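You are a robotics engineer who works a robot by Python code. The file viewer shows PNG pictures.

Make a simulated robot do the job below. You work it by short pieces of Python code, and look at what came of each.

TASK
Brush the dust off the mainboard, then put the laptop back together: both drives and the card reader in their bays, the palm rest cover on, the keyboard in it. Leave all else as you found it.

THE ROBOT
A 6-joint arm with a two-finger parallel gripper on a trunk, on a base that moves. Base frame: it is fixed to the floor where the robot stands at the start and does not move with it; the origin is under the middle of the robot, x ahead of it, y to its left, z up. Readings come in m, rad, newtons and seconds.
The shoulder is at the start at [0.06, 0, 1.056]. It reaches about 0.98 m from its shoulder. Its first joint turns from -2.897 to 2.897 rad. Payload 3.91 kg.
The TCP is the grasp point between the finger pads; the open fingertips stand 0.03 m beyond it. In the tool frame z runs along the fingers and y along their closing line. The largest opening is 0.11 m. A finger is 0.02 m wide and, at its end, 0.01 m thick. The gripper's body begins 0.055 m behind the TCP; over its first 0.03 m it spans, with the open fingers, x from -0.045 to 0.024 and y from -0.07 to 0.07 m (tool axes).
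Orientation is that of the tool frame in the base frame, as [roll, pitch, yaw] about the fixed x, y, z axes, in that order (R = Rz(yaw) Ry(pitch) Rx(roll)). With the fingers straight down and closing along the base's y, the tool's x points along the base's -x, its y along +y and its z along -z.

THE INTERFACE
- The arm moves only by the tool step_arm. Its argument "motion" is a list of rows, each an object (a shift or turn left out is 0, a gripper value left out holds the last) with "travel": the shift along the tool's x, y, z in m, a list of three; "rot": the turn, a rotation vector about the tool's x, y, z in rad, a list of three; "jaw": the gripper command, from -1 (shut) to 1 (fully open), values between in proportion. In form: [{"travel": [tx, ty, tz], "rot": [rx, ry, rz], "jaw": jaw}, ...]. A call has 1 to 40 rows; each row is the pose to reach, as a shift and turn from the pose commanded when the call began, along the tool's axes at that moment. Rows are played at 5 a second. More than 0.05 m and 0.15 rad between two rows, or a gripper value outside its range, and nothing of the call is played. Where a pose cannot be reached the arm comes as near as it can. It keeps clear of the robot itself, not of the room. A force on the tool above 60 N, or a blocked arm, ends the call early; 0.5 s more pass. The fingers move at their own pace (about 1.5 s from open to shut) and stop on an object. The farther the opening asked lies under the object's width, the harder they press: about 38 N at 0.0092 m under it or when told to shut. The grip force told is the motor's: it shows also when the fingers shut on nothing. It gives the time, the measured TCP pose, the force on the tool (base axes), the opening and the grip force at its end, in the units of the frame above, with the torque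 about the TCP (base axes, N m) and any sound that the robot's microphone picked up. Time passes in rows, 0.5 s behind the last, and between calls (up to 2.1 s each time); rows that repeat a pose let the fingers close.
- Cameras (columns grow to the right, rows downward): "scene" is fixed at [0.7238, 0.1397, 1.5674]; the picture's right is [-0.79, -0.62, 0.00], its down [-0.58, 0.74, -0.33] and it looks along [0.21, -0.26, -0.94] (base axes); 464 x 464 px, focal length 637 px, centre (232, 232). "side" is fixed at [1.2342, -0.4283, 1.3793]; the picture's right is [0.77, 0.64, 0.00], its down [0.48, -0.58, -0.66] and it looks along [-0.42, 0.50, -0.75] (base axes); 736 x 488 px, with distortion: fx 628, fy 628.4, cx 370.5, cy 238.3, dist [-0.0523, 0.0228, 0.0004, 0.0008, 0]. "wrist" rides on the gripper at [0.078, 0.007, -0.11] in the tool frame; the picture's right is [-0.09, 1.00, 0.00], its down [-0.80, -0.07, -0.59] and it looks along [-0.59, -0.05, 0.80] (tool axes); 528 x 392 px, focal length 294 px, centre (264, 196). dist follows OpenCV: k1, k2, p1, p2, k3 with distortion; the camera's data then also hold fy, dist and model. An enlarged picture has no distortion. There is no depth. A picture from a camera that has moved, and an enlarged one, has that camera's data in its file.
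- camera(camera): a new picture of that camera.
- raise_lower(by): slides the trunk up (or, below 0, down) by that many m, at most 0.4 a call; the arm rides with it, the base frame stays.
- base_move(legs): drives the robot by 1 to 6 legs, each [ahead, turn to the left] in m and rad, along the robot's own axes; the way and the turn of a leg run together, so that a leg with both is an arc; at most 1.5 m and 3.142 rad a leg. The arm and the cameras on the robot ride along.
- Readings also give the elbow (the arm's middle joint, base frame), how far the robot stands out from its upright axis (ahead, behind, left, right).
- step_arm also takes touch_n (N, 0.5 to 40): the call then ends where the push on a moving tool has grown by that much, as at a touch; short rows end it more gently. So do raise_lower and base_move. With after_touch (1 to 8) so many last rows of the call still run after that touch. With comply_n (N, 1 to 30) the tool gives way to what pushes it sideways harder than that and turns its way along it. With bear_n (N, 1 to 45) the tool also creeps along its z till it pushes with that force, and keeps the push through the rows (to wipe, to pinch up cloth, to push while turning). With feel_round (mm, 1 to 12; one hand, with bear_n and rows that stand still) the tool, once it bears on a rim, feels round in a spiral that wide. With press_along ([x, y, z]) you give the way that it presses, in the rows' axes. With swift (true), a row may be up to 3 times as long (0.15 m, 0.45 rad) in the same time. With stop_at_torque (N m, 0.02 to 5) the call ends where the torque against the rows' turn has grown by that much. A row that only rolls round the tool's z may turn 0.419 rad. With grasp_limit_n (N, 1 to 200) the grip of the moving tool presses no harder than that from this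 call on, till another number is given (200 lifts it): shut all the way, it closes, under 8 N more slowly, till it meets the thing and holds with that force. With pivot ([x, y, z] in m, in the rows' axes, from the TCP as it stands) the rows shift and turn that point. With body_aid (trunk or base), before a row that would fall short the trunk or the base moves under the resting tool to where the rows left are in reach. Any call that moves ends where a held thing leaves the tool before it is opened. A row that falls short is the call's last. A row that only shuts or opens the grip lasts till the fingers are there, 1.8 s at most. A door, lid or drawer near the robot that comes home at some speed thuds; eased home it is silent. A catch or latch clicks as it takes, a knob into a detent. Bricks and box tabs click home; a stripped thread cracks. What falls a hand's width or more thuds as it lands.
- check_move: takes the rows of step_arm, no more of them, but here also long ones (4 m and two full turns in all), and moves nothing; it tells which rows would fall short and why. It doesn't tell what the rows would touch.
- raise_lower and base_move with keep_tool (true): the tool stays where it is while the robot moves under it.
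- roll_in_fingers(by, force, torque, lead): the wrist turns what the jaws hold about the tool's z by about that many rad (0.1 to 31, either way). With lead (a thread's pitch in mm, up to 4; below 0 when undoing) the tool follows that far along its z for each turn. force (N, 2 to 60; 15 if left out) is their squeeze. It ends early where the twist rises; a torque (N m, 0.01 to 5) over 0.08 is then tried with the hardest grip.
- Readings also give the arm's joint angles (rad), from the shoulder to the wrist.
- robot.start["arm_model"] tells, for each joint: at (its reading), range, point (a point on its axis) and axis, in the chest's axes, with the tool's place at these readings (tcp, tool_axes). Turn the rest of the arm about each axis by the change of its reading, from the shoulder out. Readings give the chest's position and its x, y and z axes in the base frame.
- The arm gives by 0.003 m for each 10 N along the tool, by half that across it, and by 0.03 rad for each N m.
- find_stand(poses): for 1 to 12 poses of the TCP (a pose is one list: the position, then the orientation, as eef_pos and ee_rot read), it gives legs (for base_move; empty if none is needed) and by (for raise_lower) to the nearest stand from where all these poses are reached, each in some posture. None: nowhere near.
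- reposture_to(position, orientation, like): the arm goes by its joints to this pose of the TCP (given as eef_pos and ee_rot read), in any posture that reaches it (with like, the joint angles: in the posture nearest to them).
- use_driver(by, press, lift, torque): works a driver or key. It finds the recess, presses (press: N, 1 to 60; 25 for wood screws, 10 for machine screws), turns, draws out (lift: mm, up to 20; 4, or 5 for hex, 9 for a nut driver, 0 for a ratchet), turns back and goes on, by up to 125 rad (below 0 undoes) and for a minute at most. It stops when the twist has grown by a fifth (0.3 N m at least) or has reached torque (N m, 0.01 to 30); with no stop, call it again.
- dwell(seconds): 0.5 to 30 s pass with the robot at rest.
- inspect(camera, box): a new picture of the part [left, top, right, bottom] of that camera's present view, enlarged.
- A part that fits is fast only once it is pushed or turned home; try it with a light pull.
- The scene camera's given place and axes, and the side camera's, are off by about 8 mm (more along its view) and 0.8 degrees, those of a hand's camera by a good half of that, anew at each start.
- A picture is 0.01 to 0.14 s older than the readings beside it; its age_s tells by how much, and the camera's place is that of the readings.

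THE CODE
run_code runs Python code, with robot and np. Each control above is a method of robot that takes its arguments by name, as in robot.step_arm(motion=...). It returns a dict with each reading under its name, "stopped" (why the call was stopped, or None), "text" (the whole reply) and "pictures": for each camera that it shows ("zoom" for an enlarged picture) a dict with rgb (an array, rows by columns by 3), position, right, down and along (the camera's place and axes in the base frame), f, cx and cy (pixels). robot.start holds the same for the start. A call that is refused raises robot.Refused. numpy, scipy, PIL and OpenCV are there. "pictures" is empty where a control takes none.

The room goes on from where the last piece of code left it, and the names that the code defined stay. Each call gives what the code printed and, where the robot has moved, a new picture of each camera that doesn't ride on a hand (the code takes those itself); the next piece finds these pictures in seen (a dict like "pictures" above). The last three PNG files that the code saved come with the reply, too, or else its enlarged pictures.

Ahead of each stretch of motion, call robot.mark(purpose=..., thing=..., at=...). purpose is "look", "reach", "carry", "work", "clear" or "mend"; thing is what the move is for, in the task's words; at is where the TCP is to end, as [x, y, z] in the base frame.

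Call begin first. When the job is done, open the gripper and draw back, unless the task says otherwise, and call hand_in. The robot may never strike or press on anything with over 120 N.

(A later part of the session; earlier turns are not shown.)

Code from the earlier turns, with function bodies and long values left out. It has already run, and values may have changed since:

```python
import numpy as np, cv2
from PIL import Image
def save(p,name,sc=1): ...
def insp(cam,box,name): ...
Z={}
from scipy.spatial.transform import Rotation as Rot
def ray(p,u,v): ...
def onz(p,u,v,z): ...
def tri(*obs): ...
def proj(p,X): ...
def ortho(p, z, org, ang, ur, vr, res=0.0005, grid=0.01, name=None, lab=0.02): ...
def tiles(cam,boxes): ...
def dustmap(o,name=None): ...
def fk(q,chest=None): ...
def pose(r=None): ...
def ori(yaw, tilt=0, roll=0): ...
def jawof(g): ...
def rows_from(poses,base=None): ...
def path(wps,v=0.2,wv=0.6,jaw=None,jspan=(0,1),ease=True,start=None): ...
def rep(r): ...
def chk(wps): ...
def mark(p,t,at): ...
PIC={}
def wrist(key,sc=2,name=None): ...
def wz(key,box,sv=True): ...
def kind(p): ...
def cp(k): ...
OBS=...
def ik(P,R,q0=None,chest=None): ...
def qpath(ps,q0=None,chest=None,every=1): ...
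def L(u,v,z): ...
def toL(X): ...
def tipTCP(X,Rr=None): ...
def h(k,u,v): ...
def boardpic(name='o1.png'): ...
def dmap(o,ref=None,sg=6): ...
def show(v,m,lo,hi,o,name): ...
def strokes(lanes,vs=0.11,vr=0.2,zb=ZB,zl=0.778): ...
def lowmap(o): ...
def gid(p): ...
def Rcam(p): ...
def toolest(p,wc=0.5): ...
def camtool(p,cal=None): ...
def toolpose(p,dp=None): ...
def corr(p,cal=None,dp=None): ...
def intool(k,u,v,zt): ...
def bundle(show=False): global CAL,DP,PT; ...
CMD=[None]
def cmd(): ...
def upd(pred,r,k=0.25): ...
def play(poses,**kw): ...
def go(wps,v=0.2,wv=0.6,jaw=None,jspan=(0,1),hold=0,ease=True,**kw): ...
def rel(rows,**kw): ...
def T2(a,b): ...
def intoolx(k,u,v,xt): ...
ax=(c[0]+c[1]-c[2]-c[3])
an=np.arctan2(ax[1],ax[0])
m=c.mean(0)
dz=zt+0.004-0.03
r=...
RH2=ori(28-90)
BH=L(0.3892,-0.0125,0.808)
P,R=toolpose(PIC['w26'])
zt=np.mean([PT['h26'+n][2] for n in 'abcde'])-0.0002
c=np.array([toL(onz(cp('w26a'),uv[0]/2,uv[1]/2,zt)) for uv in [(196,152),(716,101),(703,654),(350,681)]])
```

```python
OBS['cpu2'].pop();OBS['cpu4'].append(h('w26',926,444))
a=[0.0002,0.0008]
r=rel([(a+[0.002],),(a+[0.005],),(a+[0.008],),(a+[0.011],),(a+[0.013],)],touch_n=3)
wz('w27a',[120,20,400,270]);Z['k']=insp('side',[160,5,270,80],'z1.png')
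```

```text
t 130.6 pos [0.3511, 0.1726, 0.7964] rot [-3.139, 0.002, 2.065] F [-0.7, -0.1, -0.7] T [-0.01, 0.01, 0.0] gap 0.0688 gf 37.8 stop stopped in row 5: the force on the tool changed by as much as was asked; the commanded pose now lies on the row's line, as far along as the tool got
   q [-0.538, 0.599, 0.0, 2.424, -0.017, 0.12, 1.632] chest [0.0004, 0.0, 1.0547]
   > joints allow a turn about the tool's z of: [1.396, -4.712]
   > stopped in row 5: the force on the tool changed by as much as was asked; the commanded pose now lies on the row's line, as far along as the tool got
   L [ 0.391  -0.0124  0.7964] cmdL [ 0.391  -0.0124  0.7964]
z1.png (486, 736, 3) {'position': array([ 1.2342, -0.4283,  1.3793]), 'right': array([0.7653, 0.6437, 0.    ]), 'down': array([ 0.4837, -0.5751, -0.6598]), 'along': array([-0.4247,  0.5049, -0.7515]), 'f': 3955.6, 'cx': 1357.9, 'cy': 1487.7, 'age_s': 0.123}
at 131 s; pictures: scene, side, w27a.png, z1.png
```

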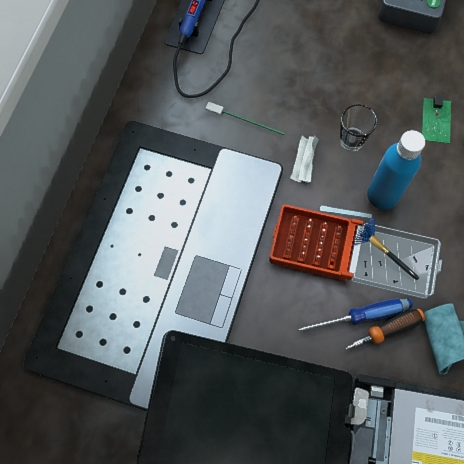

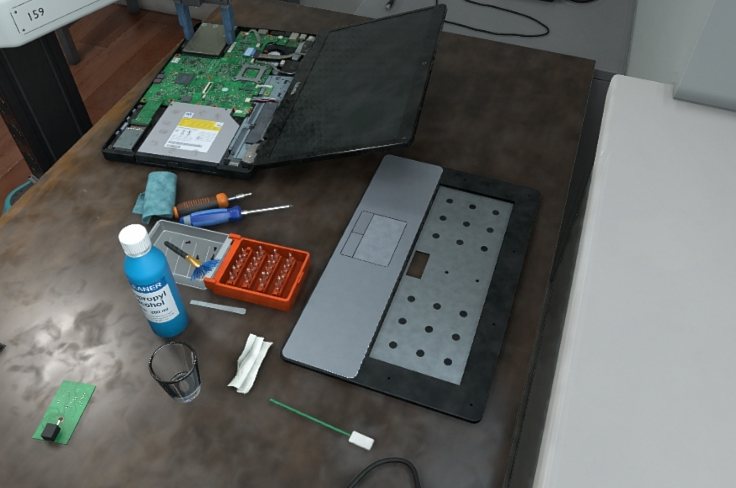

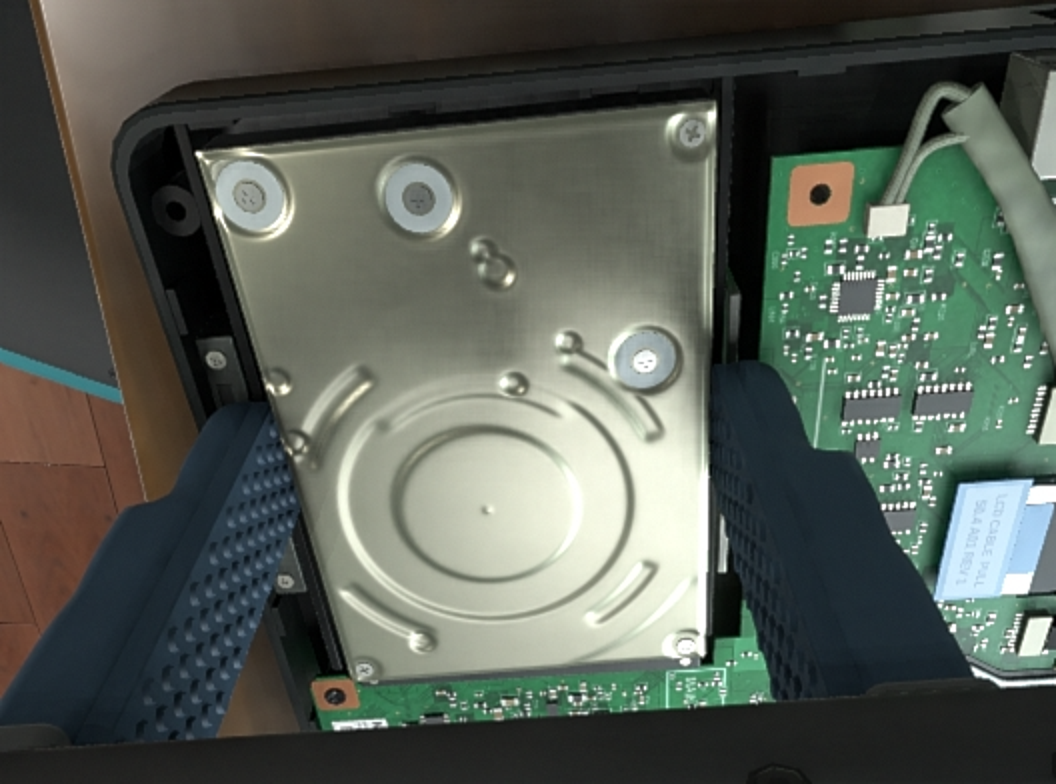

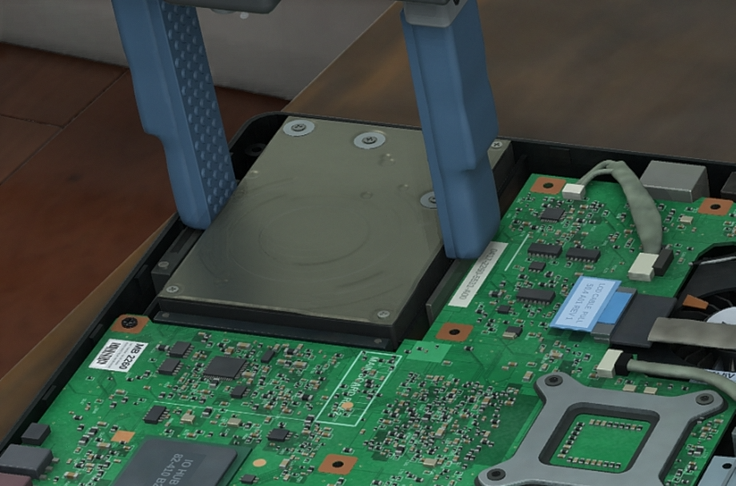

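```python
P,R=cmd()
mark('clear','hard drive',P+[0,0,0.008])
rel([([0,0,-0.0005],None,jawof(0.0725))])
wz('w28a',[120,20,400,270]);Z['k']=insp('side',[160,5,270,80],'z1.png');PIC['zk28']=Z['k']
```

```text
t 131.2 pos [0.3511, 0.1723, 0.7963] rot [-3.141, 0.002, 2.065] F [2.0, 0.9, 0.3] T [0.04, -0.05, -0.03] gap 0.0717 gf 0.0 stop None
   q [-0.536, 0.599, 0.0, 2.426, -0.017, 0.117, 1.634] chest [0.0004, 0.0, 1.0548]
   > joints allow a turn about the tool's z of: [1.396, -4.712]
   L [ 0.3909 -0.0127  0.7963] cmdL [ 0.391  -0.0125  0.7967]
z1.png (486, 736, 3) {'position': array([ 1.2342, -0.4283,  1.3793]), 'right': array([0.7653, 0.6437, 0.    ]), 'down': array([ 0.4837, -0.5751, -0.6598]), 'along': array([-0.4247,  0.5049, -0.7515]), 'f': 3955.6, 'cx': 1357.9, 'cy': 1487.7, 'age_s': 0.124}
at 131 s; pictures: scene, side, w28a.png, z1.png
```

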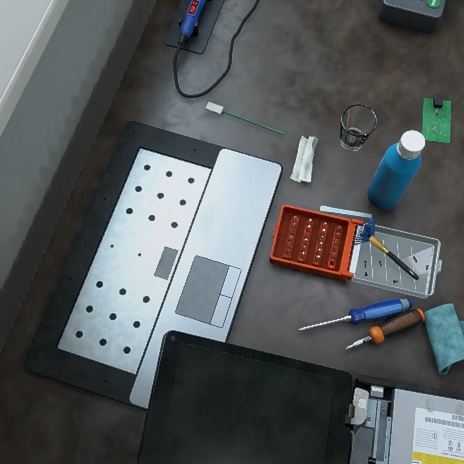

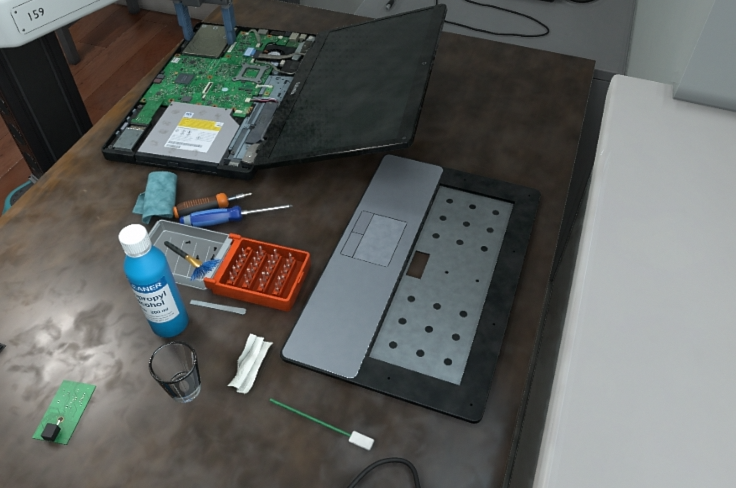

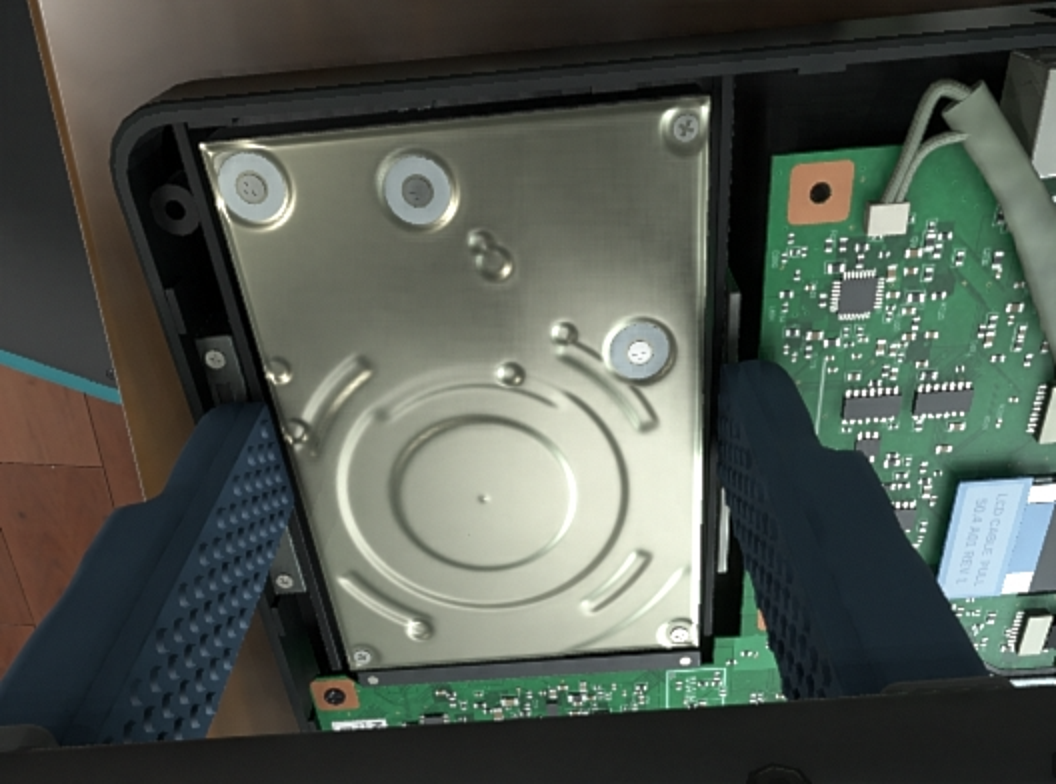

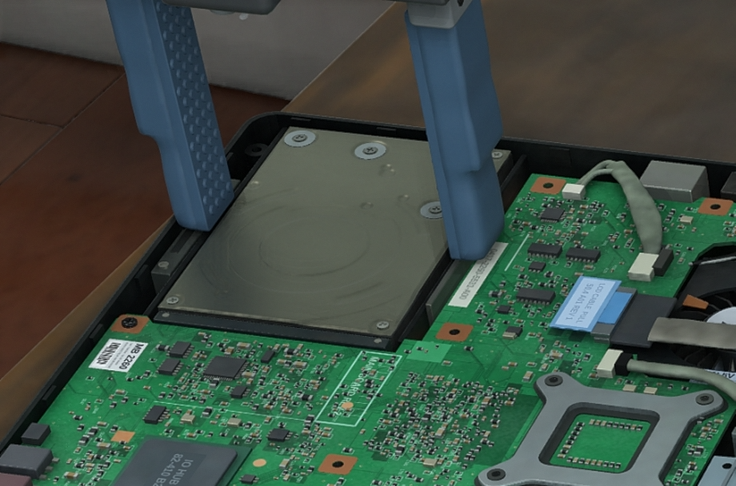

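```python
for a,b in [((252,188),(298,138)),((686,128),(497,154)),((361,657),(172,300)),((679,634),(382,324))]: print(T2(h('w28a',*a),('zk28',*b)))
P,R=cmd();P=L(0.3895,-0.0125,P[2])
mark('work','hard drive',P+R@[-0.002,0,0])
play([(P+[0,0,0.004],R,None),(P+[0,0,0.006],R,jawof(0.06)),(P+[0,0,0.005],R,jawof(0.045)),(P+[0,0,0.003],R,jawof(0.045))])
r=rel([([0,0,0],)]*4+[([-0.001,0,0],),([-0.002,0,0],),([-0.003,0,0],),([-0.003,0,0],),([-0.003,0,0],)],bear_n=15)
CMD[0]=(pose()[0],R)
wz('w29a',[120,20,400,270]);Z['k']=insp('side',[160,5,270,80],'z1.png');PIC['zk29']=Z['k']
```

```text
(array([0.3606, 0.0306, 0.7674]), [0.0005, 0.0005])
(array([0.4215, 0.0335, 0.768 ]), [0.0003, 0.0003])
(array([ 0.3585, -0.059 ,  0.7678]), [0.0001, 0.0001])
(array([ 0.4211, -0.0585,  0.7679]), [0.0005, 0.0005])
t 132.8 pos [0.3475, 0.1708, 0.799] rot [-3.141, 0.002, 2.065] F [0.1, 0.6, 0.2] T [0.02, 0.0, 0.0] gap 0.045 gf 0.1 stop None
   q [-0.538, 0.588, 0.0, 2.433, -0.016, 0.12, 1.632] chest [0.0003, 0.0, 1.0548]
   > joints allow a turn about the tool's z of: [1.396, -4.712]
   L [ 0.387  -0.0123  0.799 ] cmdL [ 0.3889 -0.0125  0.7996]
t 134.8 pos [0.3492, 0.1702, 0.7975] rot [-3.142, -0.001, 2.063] F [-3.7, 3.6, 16.2] T [0.09, 0.13, -0.04] gap 0.0449 gf 0.0 stop None
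   q [-0.531, 0.595, 0.0, 2.429, 0.012, 0.117, 1.597] chest [-0.0007, 0.0006, 1.0561]
   > mean force: [-3.68, 6.46, 14.32]
   > joints allow a turn about the tool's z of: [1.396, -4.712]
   L [ 0.3882 -0.0137  0.7975] cmdL [ 0.3889 -0.0155  0.7996]
z1.png (486, 736, 3) {'position': array([ 1.2342, -0.4283,  1.3793]), 'right': array([0.7653, 0.6437, 0.    ]), 'down': array([ 0.4837, -0.5751, -0.6598]), 'along': array([-0.4247,  0.5049, -0.7515]), 'f': 3955.6, 'cx': 1357.9, 'cy': 1487.7, 'age_s': 0.105}
at 135 s; pictures: scene, side, w29a.png, z1.png
```

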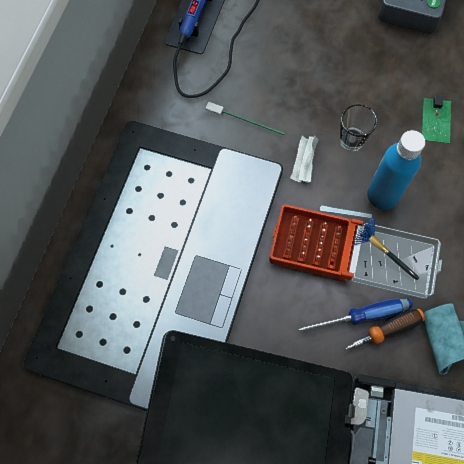

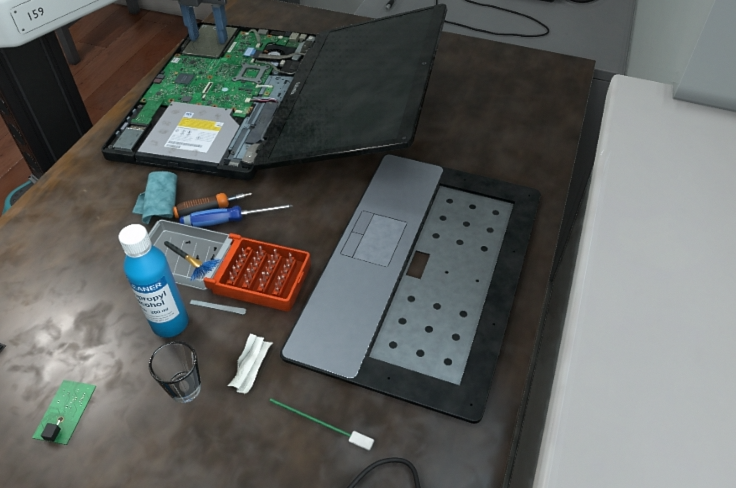

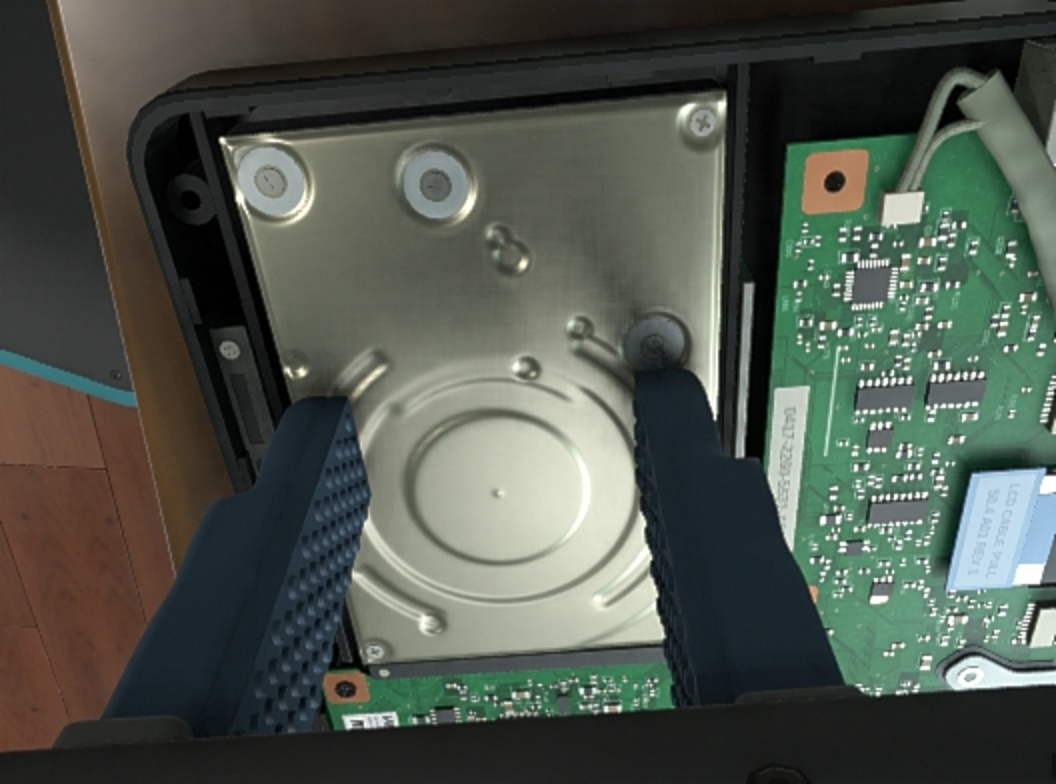

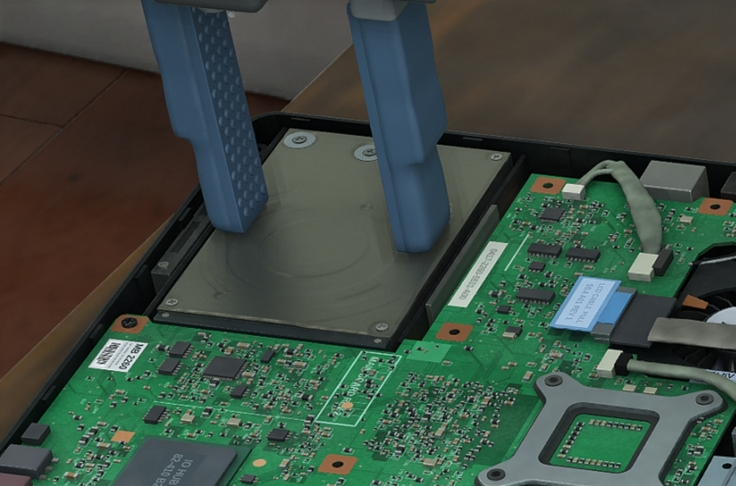

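```python
PIC['p1']=insp('side',[270,140,560,430],'z1.png')
PIC['p2']=insp('scene',[15,110,295,420],'z2.png')
PIC['p3']=insp('side',[330,205,450,295],'z3.png')
```

```text
z1.png (486, 736, 3) {'position': array([ 1.2342, -0.4283,  1.3793]), 'right': array([0.7653, 0.6437, 0.    ]), 'down': array([ 0.4837, -0.5751, -0.6598]), 'along': array([-0.4247,  0.5049, -0.7515]), 'f': 1046.6, 'cx': 293.0, 'cy': 164.5, 'age_s': 0.105}
z2.png (464, 464, 3) {'position': array([0.7238, 0.1397, 1.5674]), 'right': array([-0.788 , -0.6157,  0.    ]), 'down': array([-0.5804,  0.7428, -0.3337]), 'along': array([ 0.2054, -0.2629, -0.9427]), 'f': 954.1, 'cx': 347.3, 'cy': 182.6, 'age_s': 0.108}
z3.png (486, 736, 3) {'position': array([ 1.2342, -0.4283,  1.3793]), 'right': array([0.7653, 0.6437, 0.    ]), 'down': array([ 0.4837, -0.5751, -0.6598]), 'along': array([-0.4247,  0.5049, -0.7515]), 'f': 3393.2, 'cx': 262.3, 'cy': 180.1, 'age_s': 0.105}
at 135 s; pictures: z1.png, z2.png, z3.png
```

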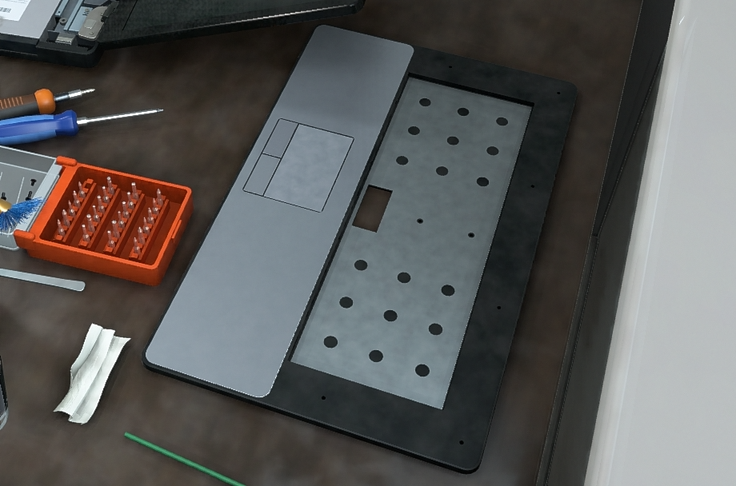

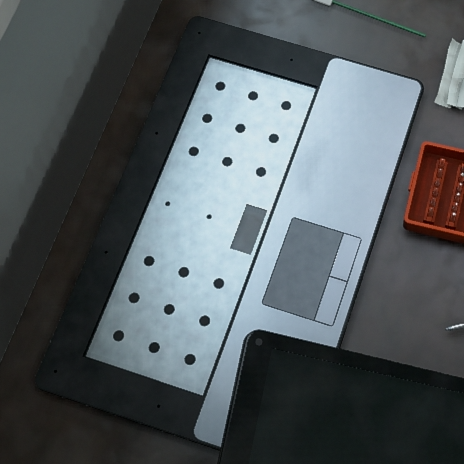

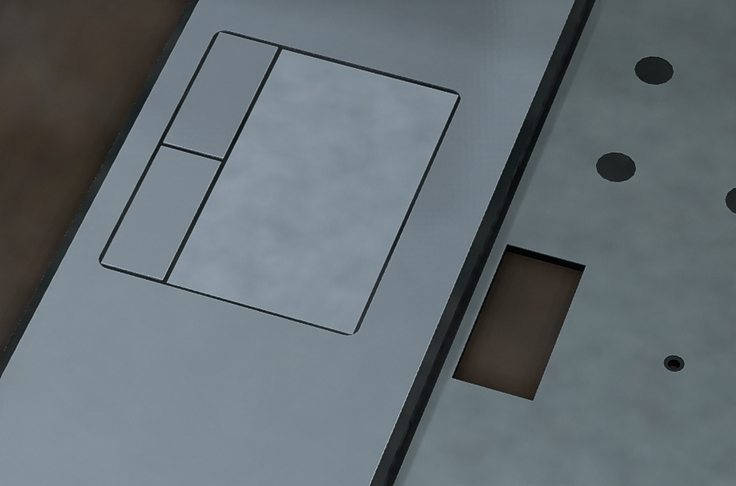

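```python
PIC['p4']=insp('scene',[140,230,250,340],'z1.png')
PIC['p5']=insp('side',[270,320,400,406],'z2.png')
PIC['p6']=insp('side',[380,345,510,431],'z3.png')
```

```text
z1.png (464, 464, 3) {'position': array([0.7238, 0.1397, 1.5674]), 'right': array([-0.788 , -0.6157,  0.    ]), 'down': array([-0.5804,  0.7428, -0.3337]), 'along': array([ 0.2054, -0.2629, -0.9427]), 'f': 2688.7, 'cx': 388.1, 'cy': 8.4, 'age_s': 0.108}
z2.png (486, 736, 3) {'position': array([ 1.2342, -0.4283,  1.3793]), 'right': array([0.7653, 0.6437, 0.    ]), 'down': array([ 0.4837, -0.5751, -0.6598]), 'along': array([-0.4247,  0.5049, -0.7515]), 'f': 3521.7, 'cx': 568.4, 'cy': -458.2, 'age_s': 0.105}
z3.png (486, 736, 3) {'position': array([ 1.2342, -0.4283,  1.3793]), 'right': array([0.7653, 0.6437, 0.    ]), 'down': array([ 0.4837, -0.5751, -0.6598]), 'along': array([-0.4247,  0.5049, -0.7515]), 'f': 3511.4, 'cx': -50.9, 'cy': -597.1, 'age_s': 0.105}
at 135 s; pictures: z1.png, z2.png, z3.png
```

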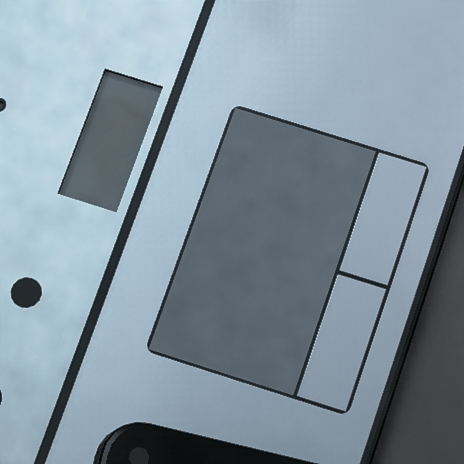

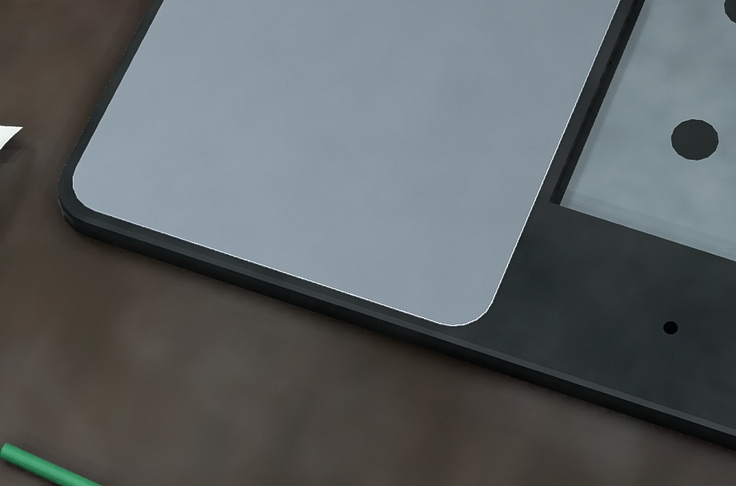

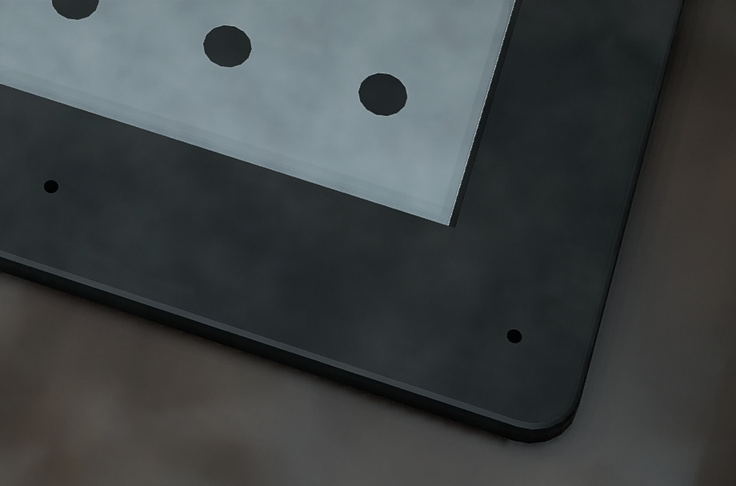

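```python
OBS['tp1']=[('p3',222,160),('p4',338,272)];OBS['tp2']=[('p3',161,144),('p4',388,287)];OBS['tp3']=[('p3',281,47),('p4',296,397)];OBS['tp4']=[('p3',165,282),('p4',377,150)]
OBS['ho1']=[('p3',507,245),('p4',117,211)];OBS['ho2']=[('p3',586,265),('p4',58,193)];OBS['ho3']=[('p3',533,400),('p4',105,69)];OBS['ho4']=[('p3',452,377),('p4',163,87)]
OBS['pd1']=[('p3',616,167),('p4',26,292)];OBS['ps1']=[('p3',674,363),('p2',209,216.5)]
OBS['pha']=[('p5',695,139),('p2',286.3,105.3)];OBS['phb']=[('p6',383,94),('p2',220.3,86.3)]
OBS['phc']=[('p1',425,102.5),('p2',190,359.3)];OBS['phd']=[('p1',502,121.5),('p2',118.5,336)]
OBS['pt1']=[('p5',670.5,327.5),('p2',291,60)];OBS['pt2']=[('p6',514,336.5),('p2',198.5,33)];OBS['pt3']=[('p1',450,66),('p2',158.5,406)];OBS['pt4']=[('p1',560,92.5),('p2',55,371)]
bundle()
for n in ['tp1','tp2','tp3','tp4','ho1','ho2','ho3','ho4','pd1','ps1','pha','phb','phc','phd','pt1','pt2','pt3','pt4']: print(n,toL(PT[n]),PT[n])
d=PT['phc']-PT['pha'];d2=PT['phd']-PT['phb'];AP=(np.arctan2(d[1],d[0])+np.arctan2(d2[1],d2[0]))/2-np.pi/2;print(np.degrees(AP))
HC=np.mean([PT['ho%d'%i] for i in (1,2,3,4)],0);print(HC)
ztop=np.mean([PT[n][2] for n in ['pt1','pt2','pt3','pt4']])
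def br(o,name,g=0.55): Image.fromarray((255*(o/255.)**g).astype(np.uint8)).save(name)
br(ortho([cp(k) for k in ['p1','p3','p5','p6']],ztop,HC[:2],AP,(-0.14,0.16),(-0.22,0.22),res=0.00035,grid=0.01,lab=0.02),'o1.png')
br(ortho([cp(k) for k in ['p2','p4']],ztop,HC[:2],AP,(-0.14,0.16),(-0.22,0.22),res=0.00035,grid=0.01,lab=0.02),'o2.png')
```

```text
cal [[ 0.0063 -0.0012  0.0047 -0.0031  0.0044  0.0029]
 [-0.004  -0.0027 -0.0007  0.0019  0.0047  0.0043]
 [-0.0048 -0.0017 -0.0046  0.0045 -0.002   0.0071]] finger [0.0096 0.0296 0.0009] cost 56.72866043691694
worst mm [(('pcb1', 'C0'), 0.9), (('collar', 'zf'), 0.9), (('disc', 'w12'), 0.9), (('ortip', 'w1'), 0.8), (('yel', 'w1b'), 0.8), (('boss', 'w5'), 0.7)] median 0.12067565733490408
tp1 [ 0.7625 -0.4147  0.7587] [ 0.868  -0.0082  0.7587]
tp2 [ 0.7466 -0.4126  0.7587] [ 0.8529 -0.0138  0.7587]
tp3 [ 0.7688 -0.3739  0.7584] [0.8543 0.0307 0.7584]
tp4 [ 0.7574 -0.4557  0.7588] [ 0.8826 -0.0468  0.7588]
ho1 [ 0.835  -0.4237  0.7541] [0.9362 0.0179 0.7541]
ho2 [ 0.8546 -0.4262  0.7543] [0.9547 0.0249 0.7543]
ho3 [ 0.8483 -0.4692  0.754 ] [ 0.9693 -0.016   0.754 ]
ho4 [ 0.8287 -0.4664  0.7541] [ 0.9507 -0.0227  0.7541]
pd1 [ 0.8576 -0.3933  0.7543] [0.9418 0.0553 0.7543]
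ps1 [ 0.8792 -0.452   0.7545] [0.9885 0.0137 0.7545]
pha [ 0.8317 -0.5711  0.7543] [ 1.0024 -0.1138  0.7543]
phb [ 0.8969 -0.5803  0.7539] [ 1.0643 -0.0913  0.7539]
phc [ 0.8677 -0.3241  0.754 ] [0.9183 0.1212 0.754 ]
phd [ 0.9329 -0.3333  0.7542] [0.9802 0.1437 0.7542]
pt1 [ 0.835  -0.6167  0.7579] [ 1.0268 -0.1525  0.7579]
pt2 [ 0.928  -0.6303  0.7581] [ 1.1152 -0.1209  0.7581]
pt3 [ 0.8838 -0.281   0.7595] [0.9123 0.1668 0.7595]
pt4 [ 0.9776 -0.2946  0.7593] [1.0015 0.1988 0.7593]
19.69633107014565
[0.9527 0.001  0.7541]
at 135 s; pictures: o1.png, o2.png
```

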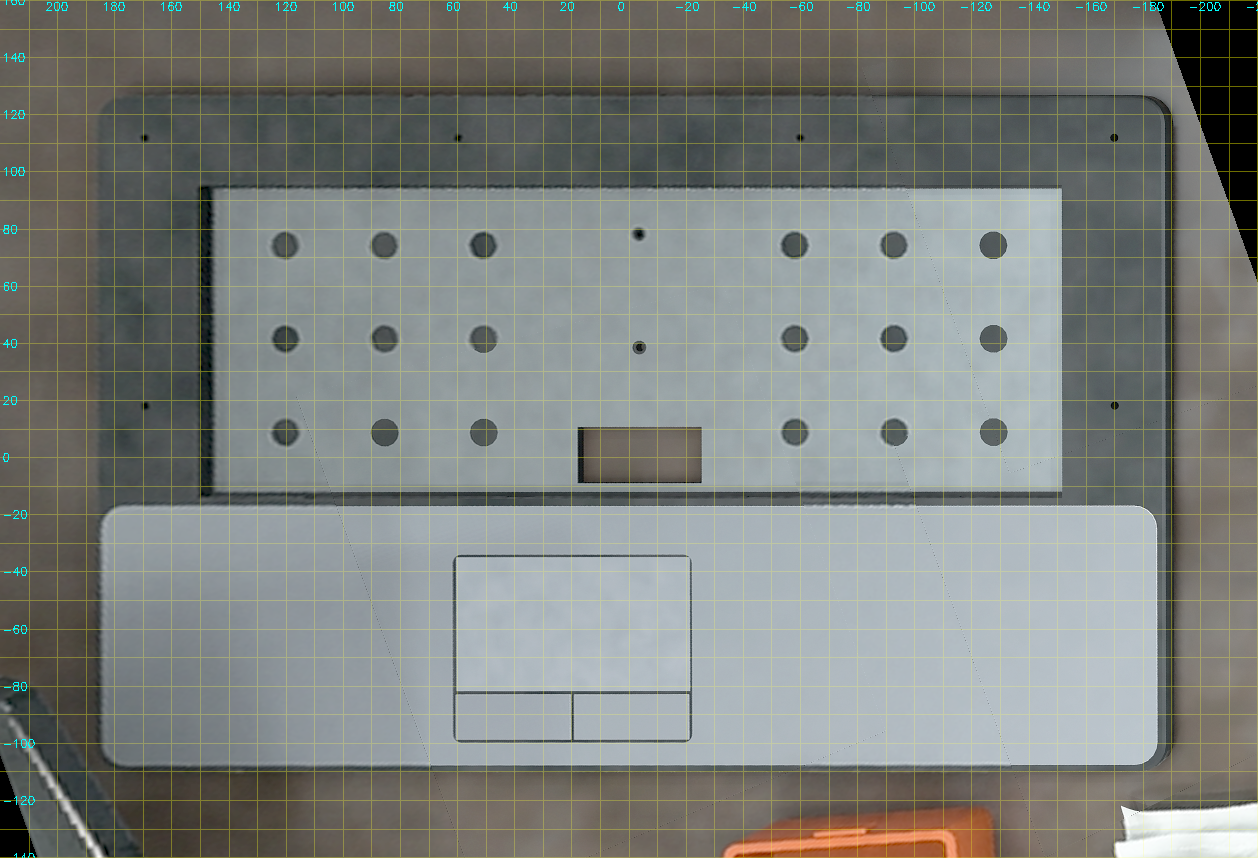

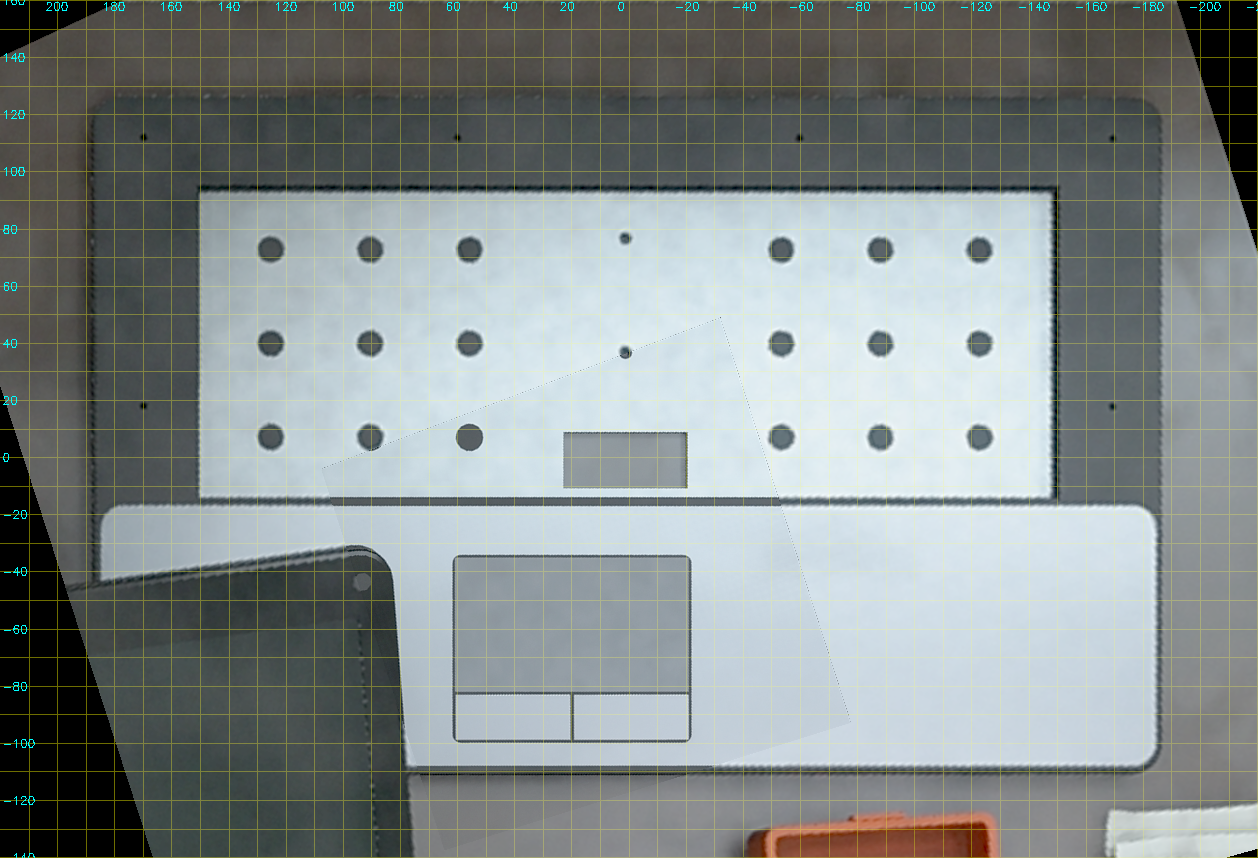

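```python
PIC['l1']=insp('side',[205,135,295,195],'z1.png')
PIC['l2']=insp('side',[92,115,172,168],'z2.png')
PIC['l3']=insp('side',[255,15,345,75],'z3.png')
for k,n in zip(['l1','l2','l3'],['z1.png','z2.png','z3.png']):
    Image.fromarray((255*(PIC[k]['rgb']/255.)**0.55).astype(np.uint8)).resize((1104,729),Image.BICUBIC).save(n)
```

```text
z1.png (486, 736, 3) {'position': array([ 1.2342, -0.4283,  1.3793]), 'right': array([0.7653, 0.6437, 0.    ]), 'down': array([ 0.4837, -0.5751, -0.6598]), 'along': array([-0.4247,  0.5049, -0.7515]), 'f': 5051.9, 'cx': 1341.7, 'cy': 835.2, 'age_s': 0.105}
z2.png (486, 736, 3) {'position': array([ 1.2342, -0.4283,  1.3793]), 'right': array([0.7653, 0.6437, 0.    ]), 'down': array([ 0.4837, -0.5751, -0.6598]), 'along': array([-0.4247,  0.5049, -0.7515]), 'f': 5623.7, 'cx': 2525.3, 'cy': 1118.6, 'age_s': 0.105}
z3.png (486, 736, 3) {'position': array([ 1.2342, -0.4283,  1.3793]), 'right': array([0.7653, 0.6437, 0.    ]), 'down': array([ 0.4837, -0.5751, -0.6598]), 'along': array([-0.4247,  0.5049, -0.7515]), 'f': 4982.6, 'cx': 931.8, 'cy': 1785.8, 'age_s': 0.105}
at 135 s; pictures: z1.png, z2.png, z3.png
```

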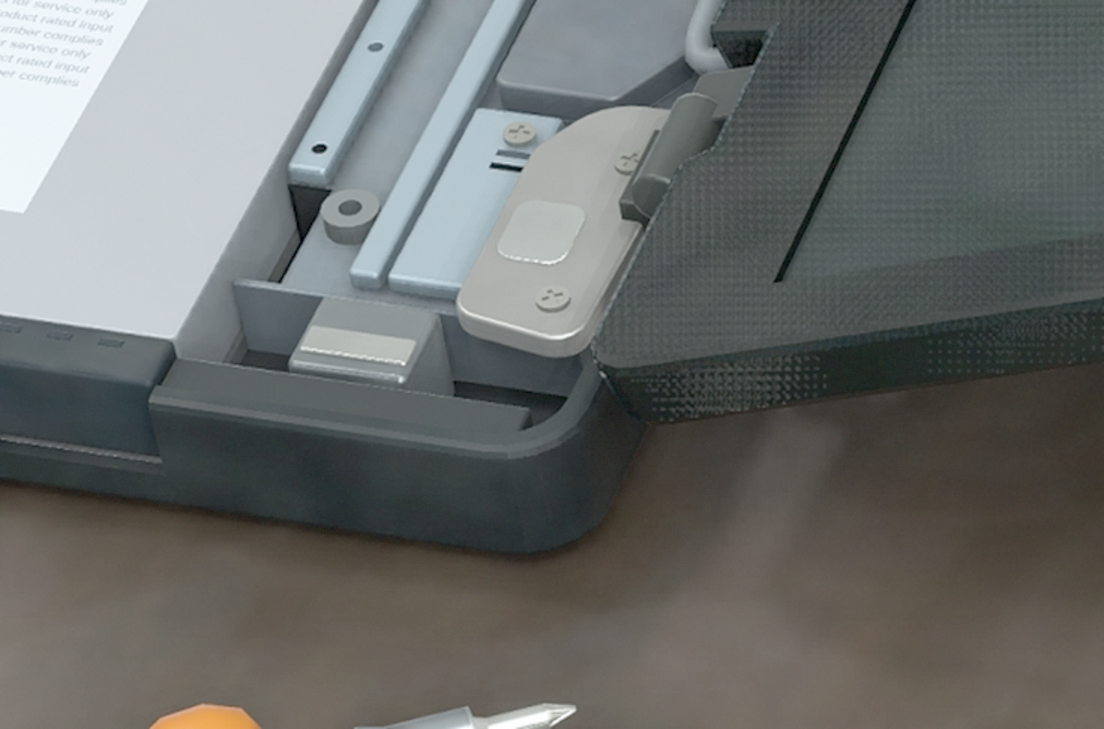

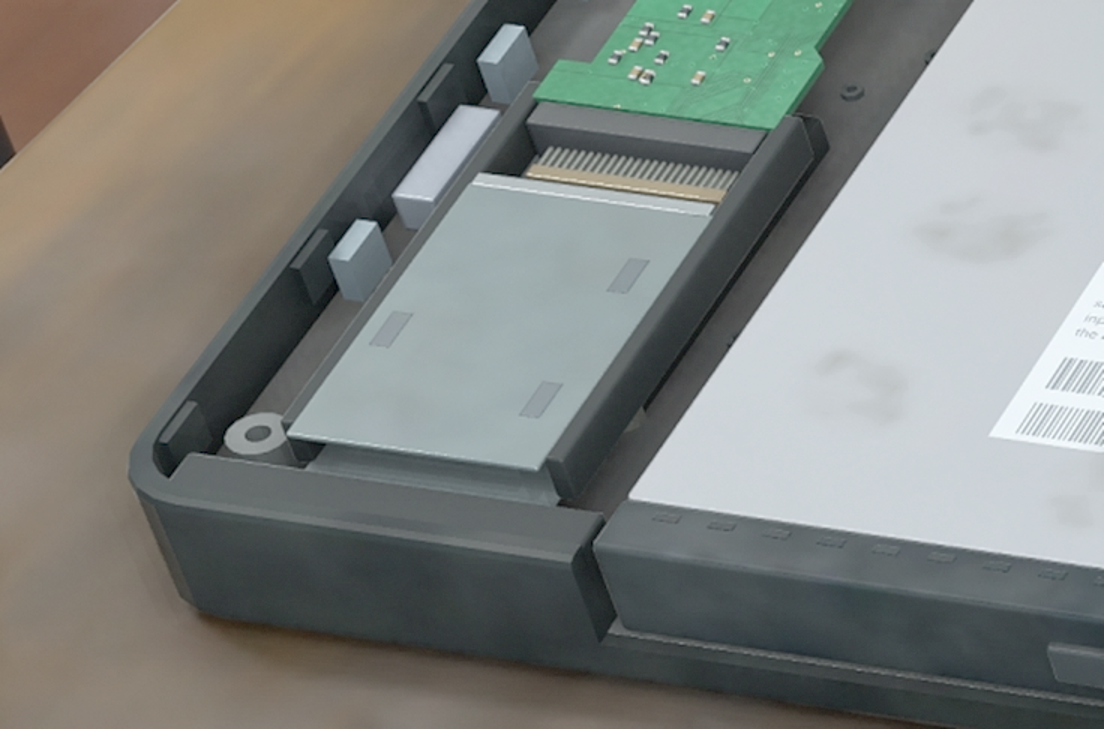

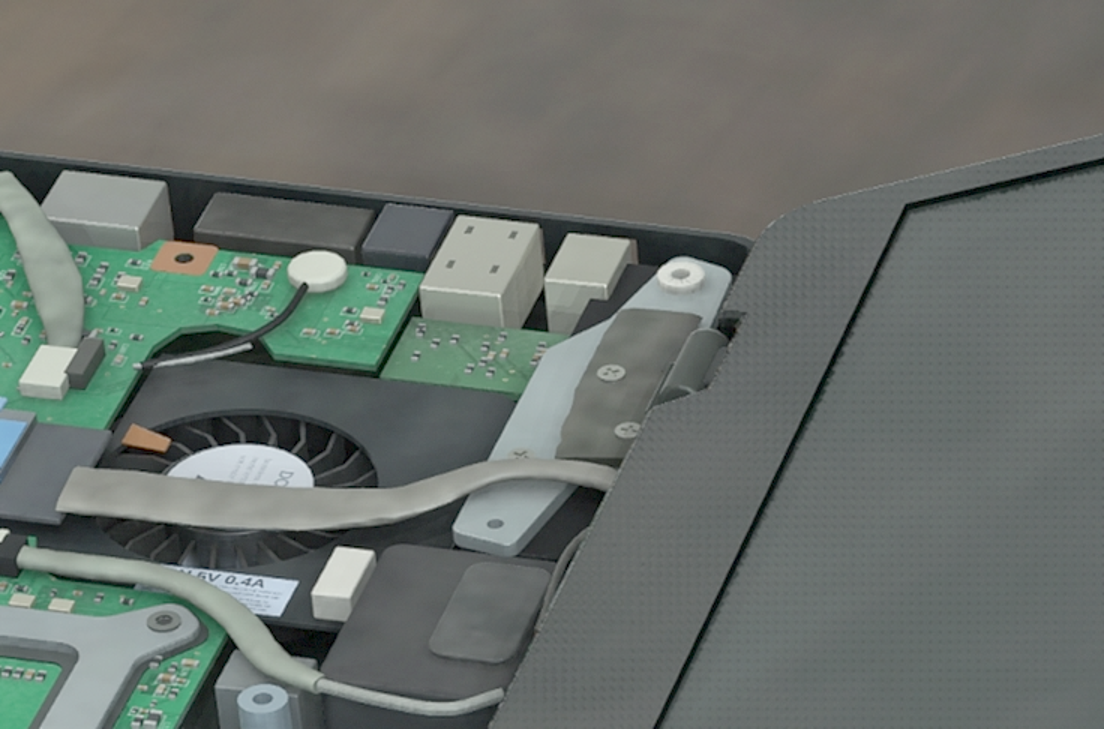

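```python
def g(k,u,v): return (k,u/1.5,v/1.5)
print('hinge screw R',T2(g('l1',552,298),h('w15',1012,168)),T2(g('l1',552,298),h('w14',1016,68)))
print('boss R',T2(g('l1',350,207),h('w22',141,189)))
print('rim corner bay back',T2(g('l1',149,404),h('w15a',495,463)))
print('ledge end',T2(g('l1',529,408),h('w15',983,235)))
print('rim corner bay front',T2(g('l2',572,561),h('w15b',566,557)))
for uv in [(149,404),(400,438),(500,452),(560,425),(588,380),(597,355)]: print('rimR',toL(onz(cp('l1'),uv[0]/1.5,uv[1]/1.5,0.7685)))
for uv in [(572,561),(200,512),(130,470),(300,222),(470,0)]: print('rimF',toL(onz(cp('l2'),uv[0]/1.5,uv[1]/1.5,0.7685)))
for uv in [(0,152),(400,194),(730,232)]: print('rimL',toL(onz(cp('l3'),uv[0]/1.5,uv[1]/1.5,0.7685)))
for uv in [(113,165),(148,330),(300,690),(175,105),(600,55),(1000,25)]: print('rim w28',toL(onz(cp('w28a'),uv[0]/2,uv[1]/2,0.7685)))
for z in (0.772,0.776,0.78):
    print(z,'barrel R',toL(onz(cp('l1'),632/1.5,185/1.5,z)),toL(onz(cp('l1'),678/1.5,100/1.5,z)),'barrel L',toL(onz(cp('l3'),660/1.5,395/1.5,z)),toL(onz(cp('l3'),692/1.5,332/1.5,z)),'lid edge',toL(onz(cp('l1'),600/1.5,350/1.5,z)),'boss L',toL(onz(cp('l3'),680/1.5,273/1.5,z)))
PIC['l4']=insp('scene',[330,365,410,445],'z1.png')
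Image.fromarray((255*(PIC['l4']['rgb']/255.)**0.55).astype(np.uint8)).resize((928,928),Image.BICUBIC).save('z1.png')
```

```text
hinge screw R (array([ 0.5723, -0.317 ,  0.7724]), [0.0004, 0.0004]) (array([ 0.5727, -0.3172,  0.7729]), [0.0, 0.0])
boss R (array([ 0.5409, -0.3026,  0.7689]), [0.0004, 0.0004])
rim corner bay back (array([ 0.5297, -0.3408,  0.7688]), [0.0, 0.0])
ledge end (array([ 0.5743, -0.3328,  0.769 ]), [0.0004, 0.0004])
rim corner bay front (array([ 0.3975, -0.3402,  0.7691]), [0.0001, 0.0001])
rimR [ 0.5295 -0.3405  0.7685]
rimR [ 0.5609 -0.3401  0.7685]
rimR [ 0.5734 -0.34    0.7685]
rimR [ 0.5789 -0.334   0.7685]
rimR [ 0.5795 -0.3257  0.7685]
rimR [ 0.5791 -0.3212  0.7685]
rimF [ 0.3969 -0.3396  0.7685]
rimF [ 0.3531 -0.3404  0.7685]
rimF [ 0.3421 -0.3354  0.7685]
rimF [ 0.3402 -0.2917  0.7685]
rimF [ 0.3405 -0.2498  0.7685]
rimL [0.4558 0.0416 0.7685]
rimL [0.5203 0.0425 0.7685]
rimL [0.5731 0.0422 0.7685]
rim w28 [0.3433 0.0356 0.7685]
rim w28 [0.34   0.0118 0.7685]
rim w28 [ 0.3447 -0.0663  0.7685]
rim w28 [0.3542 0.0423 0.7685]
rim w28 [0.4105 0.0435 0.7685]
rim w28 [0.4613 0.0426 0.7685]
0.772 barrel R [ 0.5751 -0.2945  0.772 ] [ 0.5755 -0.278   0.772 ] barrel L [ 0.5765 -0.0095  0.772 ] [0.5766 0.0081 0.772 ] lid edge [ 0.581 -0.324  0.772] boss L [0.5705 0.0237 0.772 ]
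0.776 barrel R [ 0.5771 -0.2988  0.776 ] [ 0.5775 -0.2825  0.776 ] barrel L [ 0.5786 -0.0157  0.776 ] [0.5787 0.0018 0.776 ] lid edge [ 0.5829 -0.3281  0.776 ] boss L [0.5726 0.0173 0.776 ]
0.78 barrel R [ 0.5791 -0.3031  0.78  ] [ 0.5795 -0.2869  0.78  ] barrel L [ 0.5806 -0.022   0.78  ] [ 0.5807 -0.0045  0.78  ] lid edge [ 0.5849 -0.3323  0.78  ] boss L [0.5746 0.0109 0.78  ]
z1.png (464, 464, 3) {'position': array([0.7238, 0.1397, 1.5674]), 'right': array([-0.788 , -0.6157,  0.    ]), 'down': array([-0.5804,  0.7428, -0.3337]), 'along': array([ 0.2054, -0.2629, -0.9427]), 'f': 3697.0, 'cx': -568.4, 'cy': -771.4, 'age_s': 0.108}
at 135 s; pictures: z1.png
```

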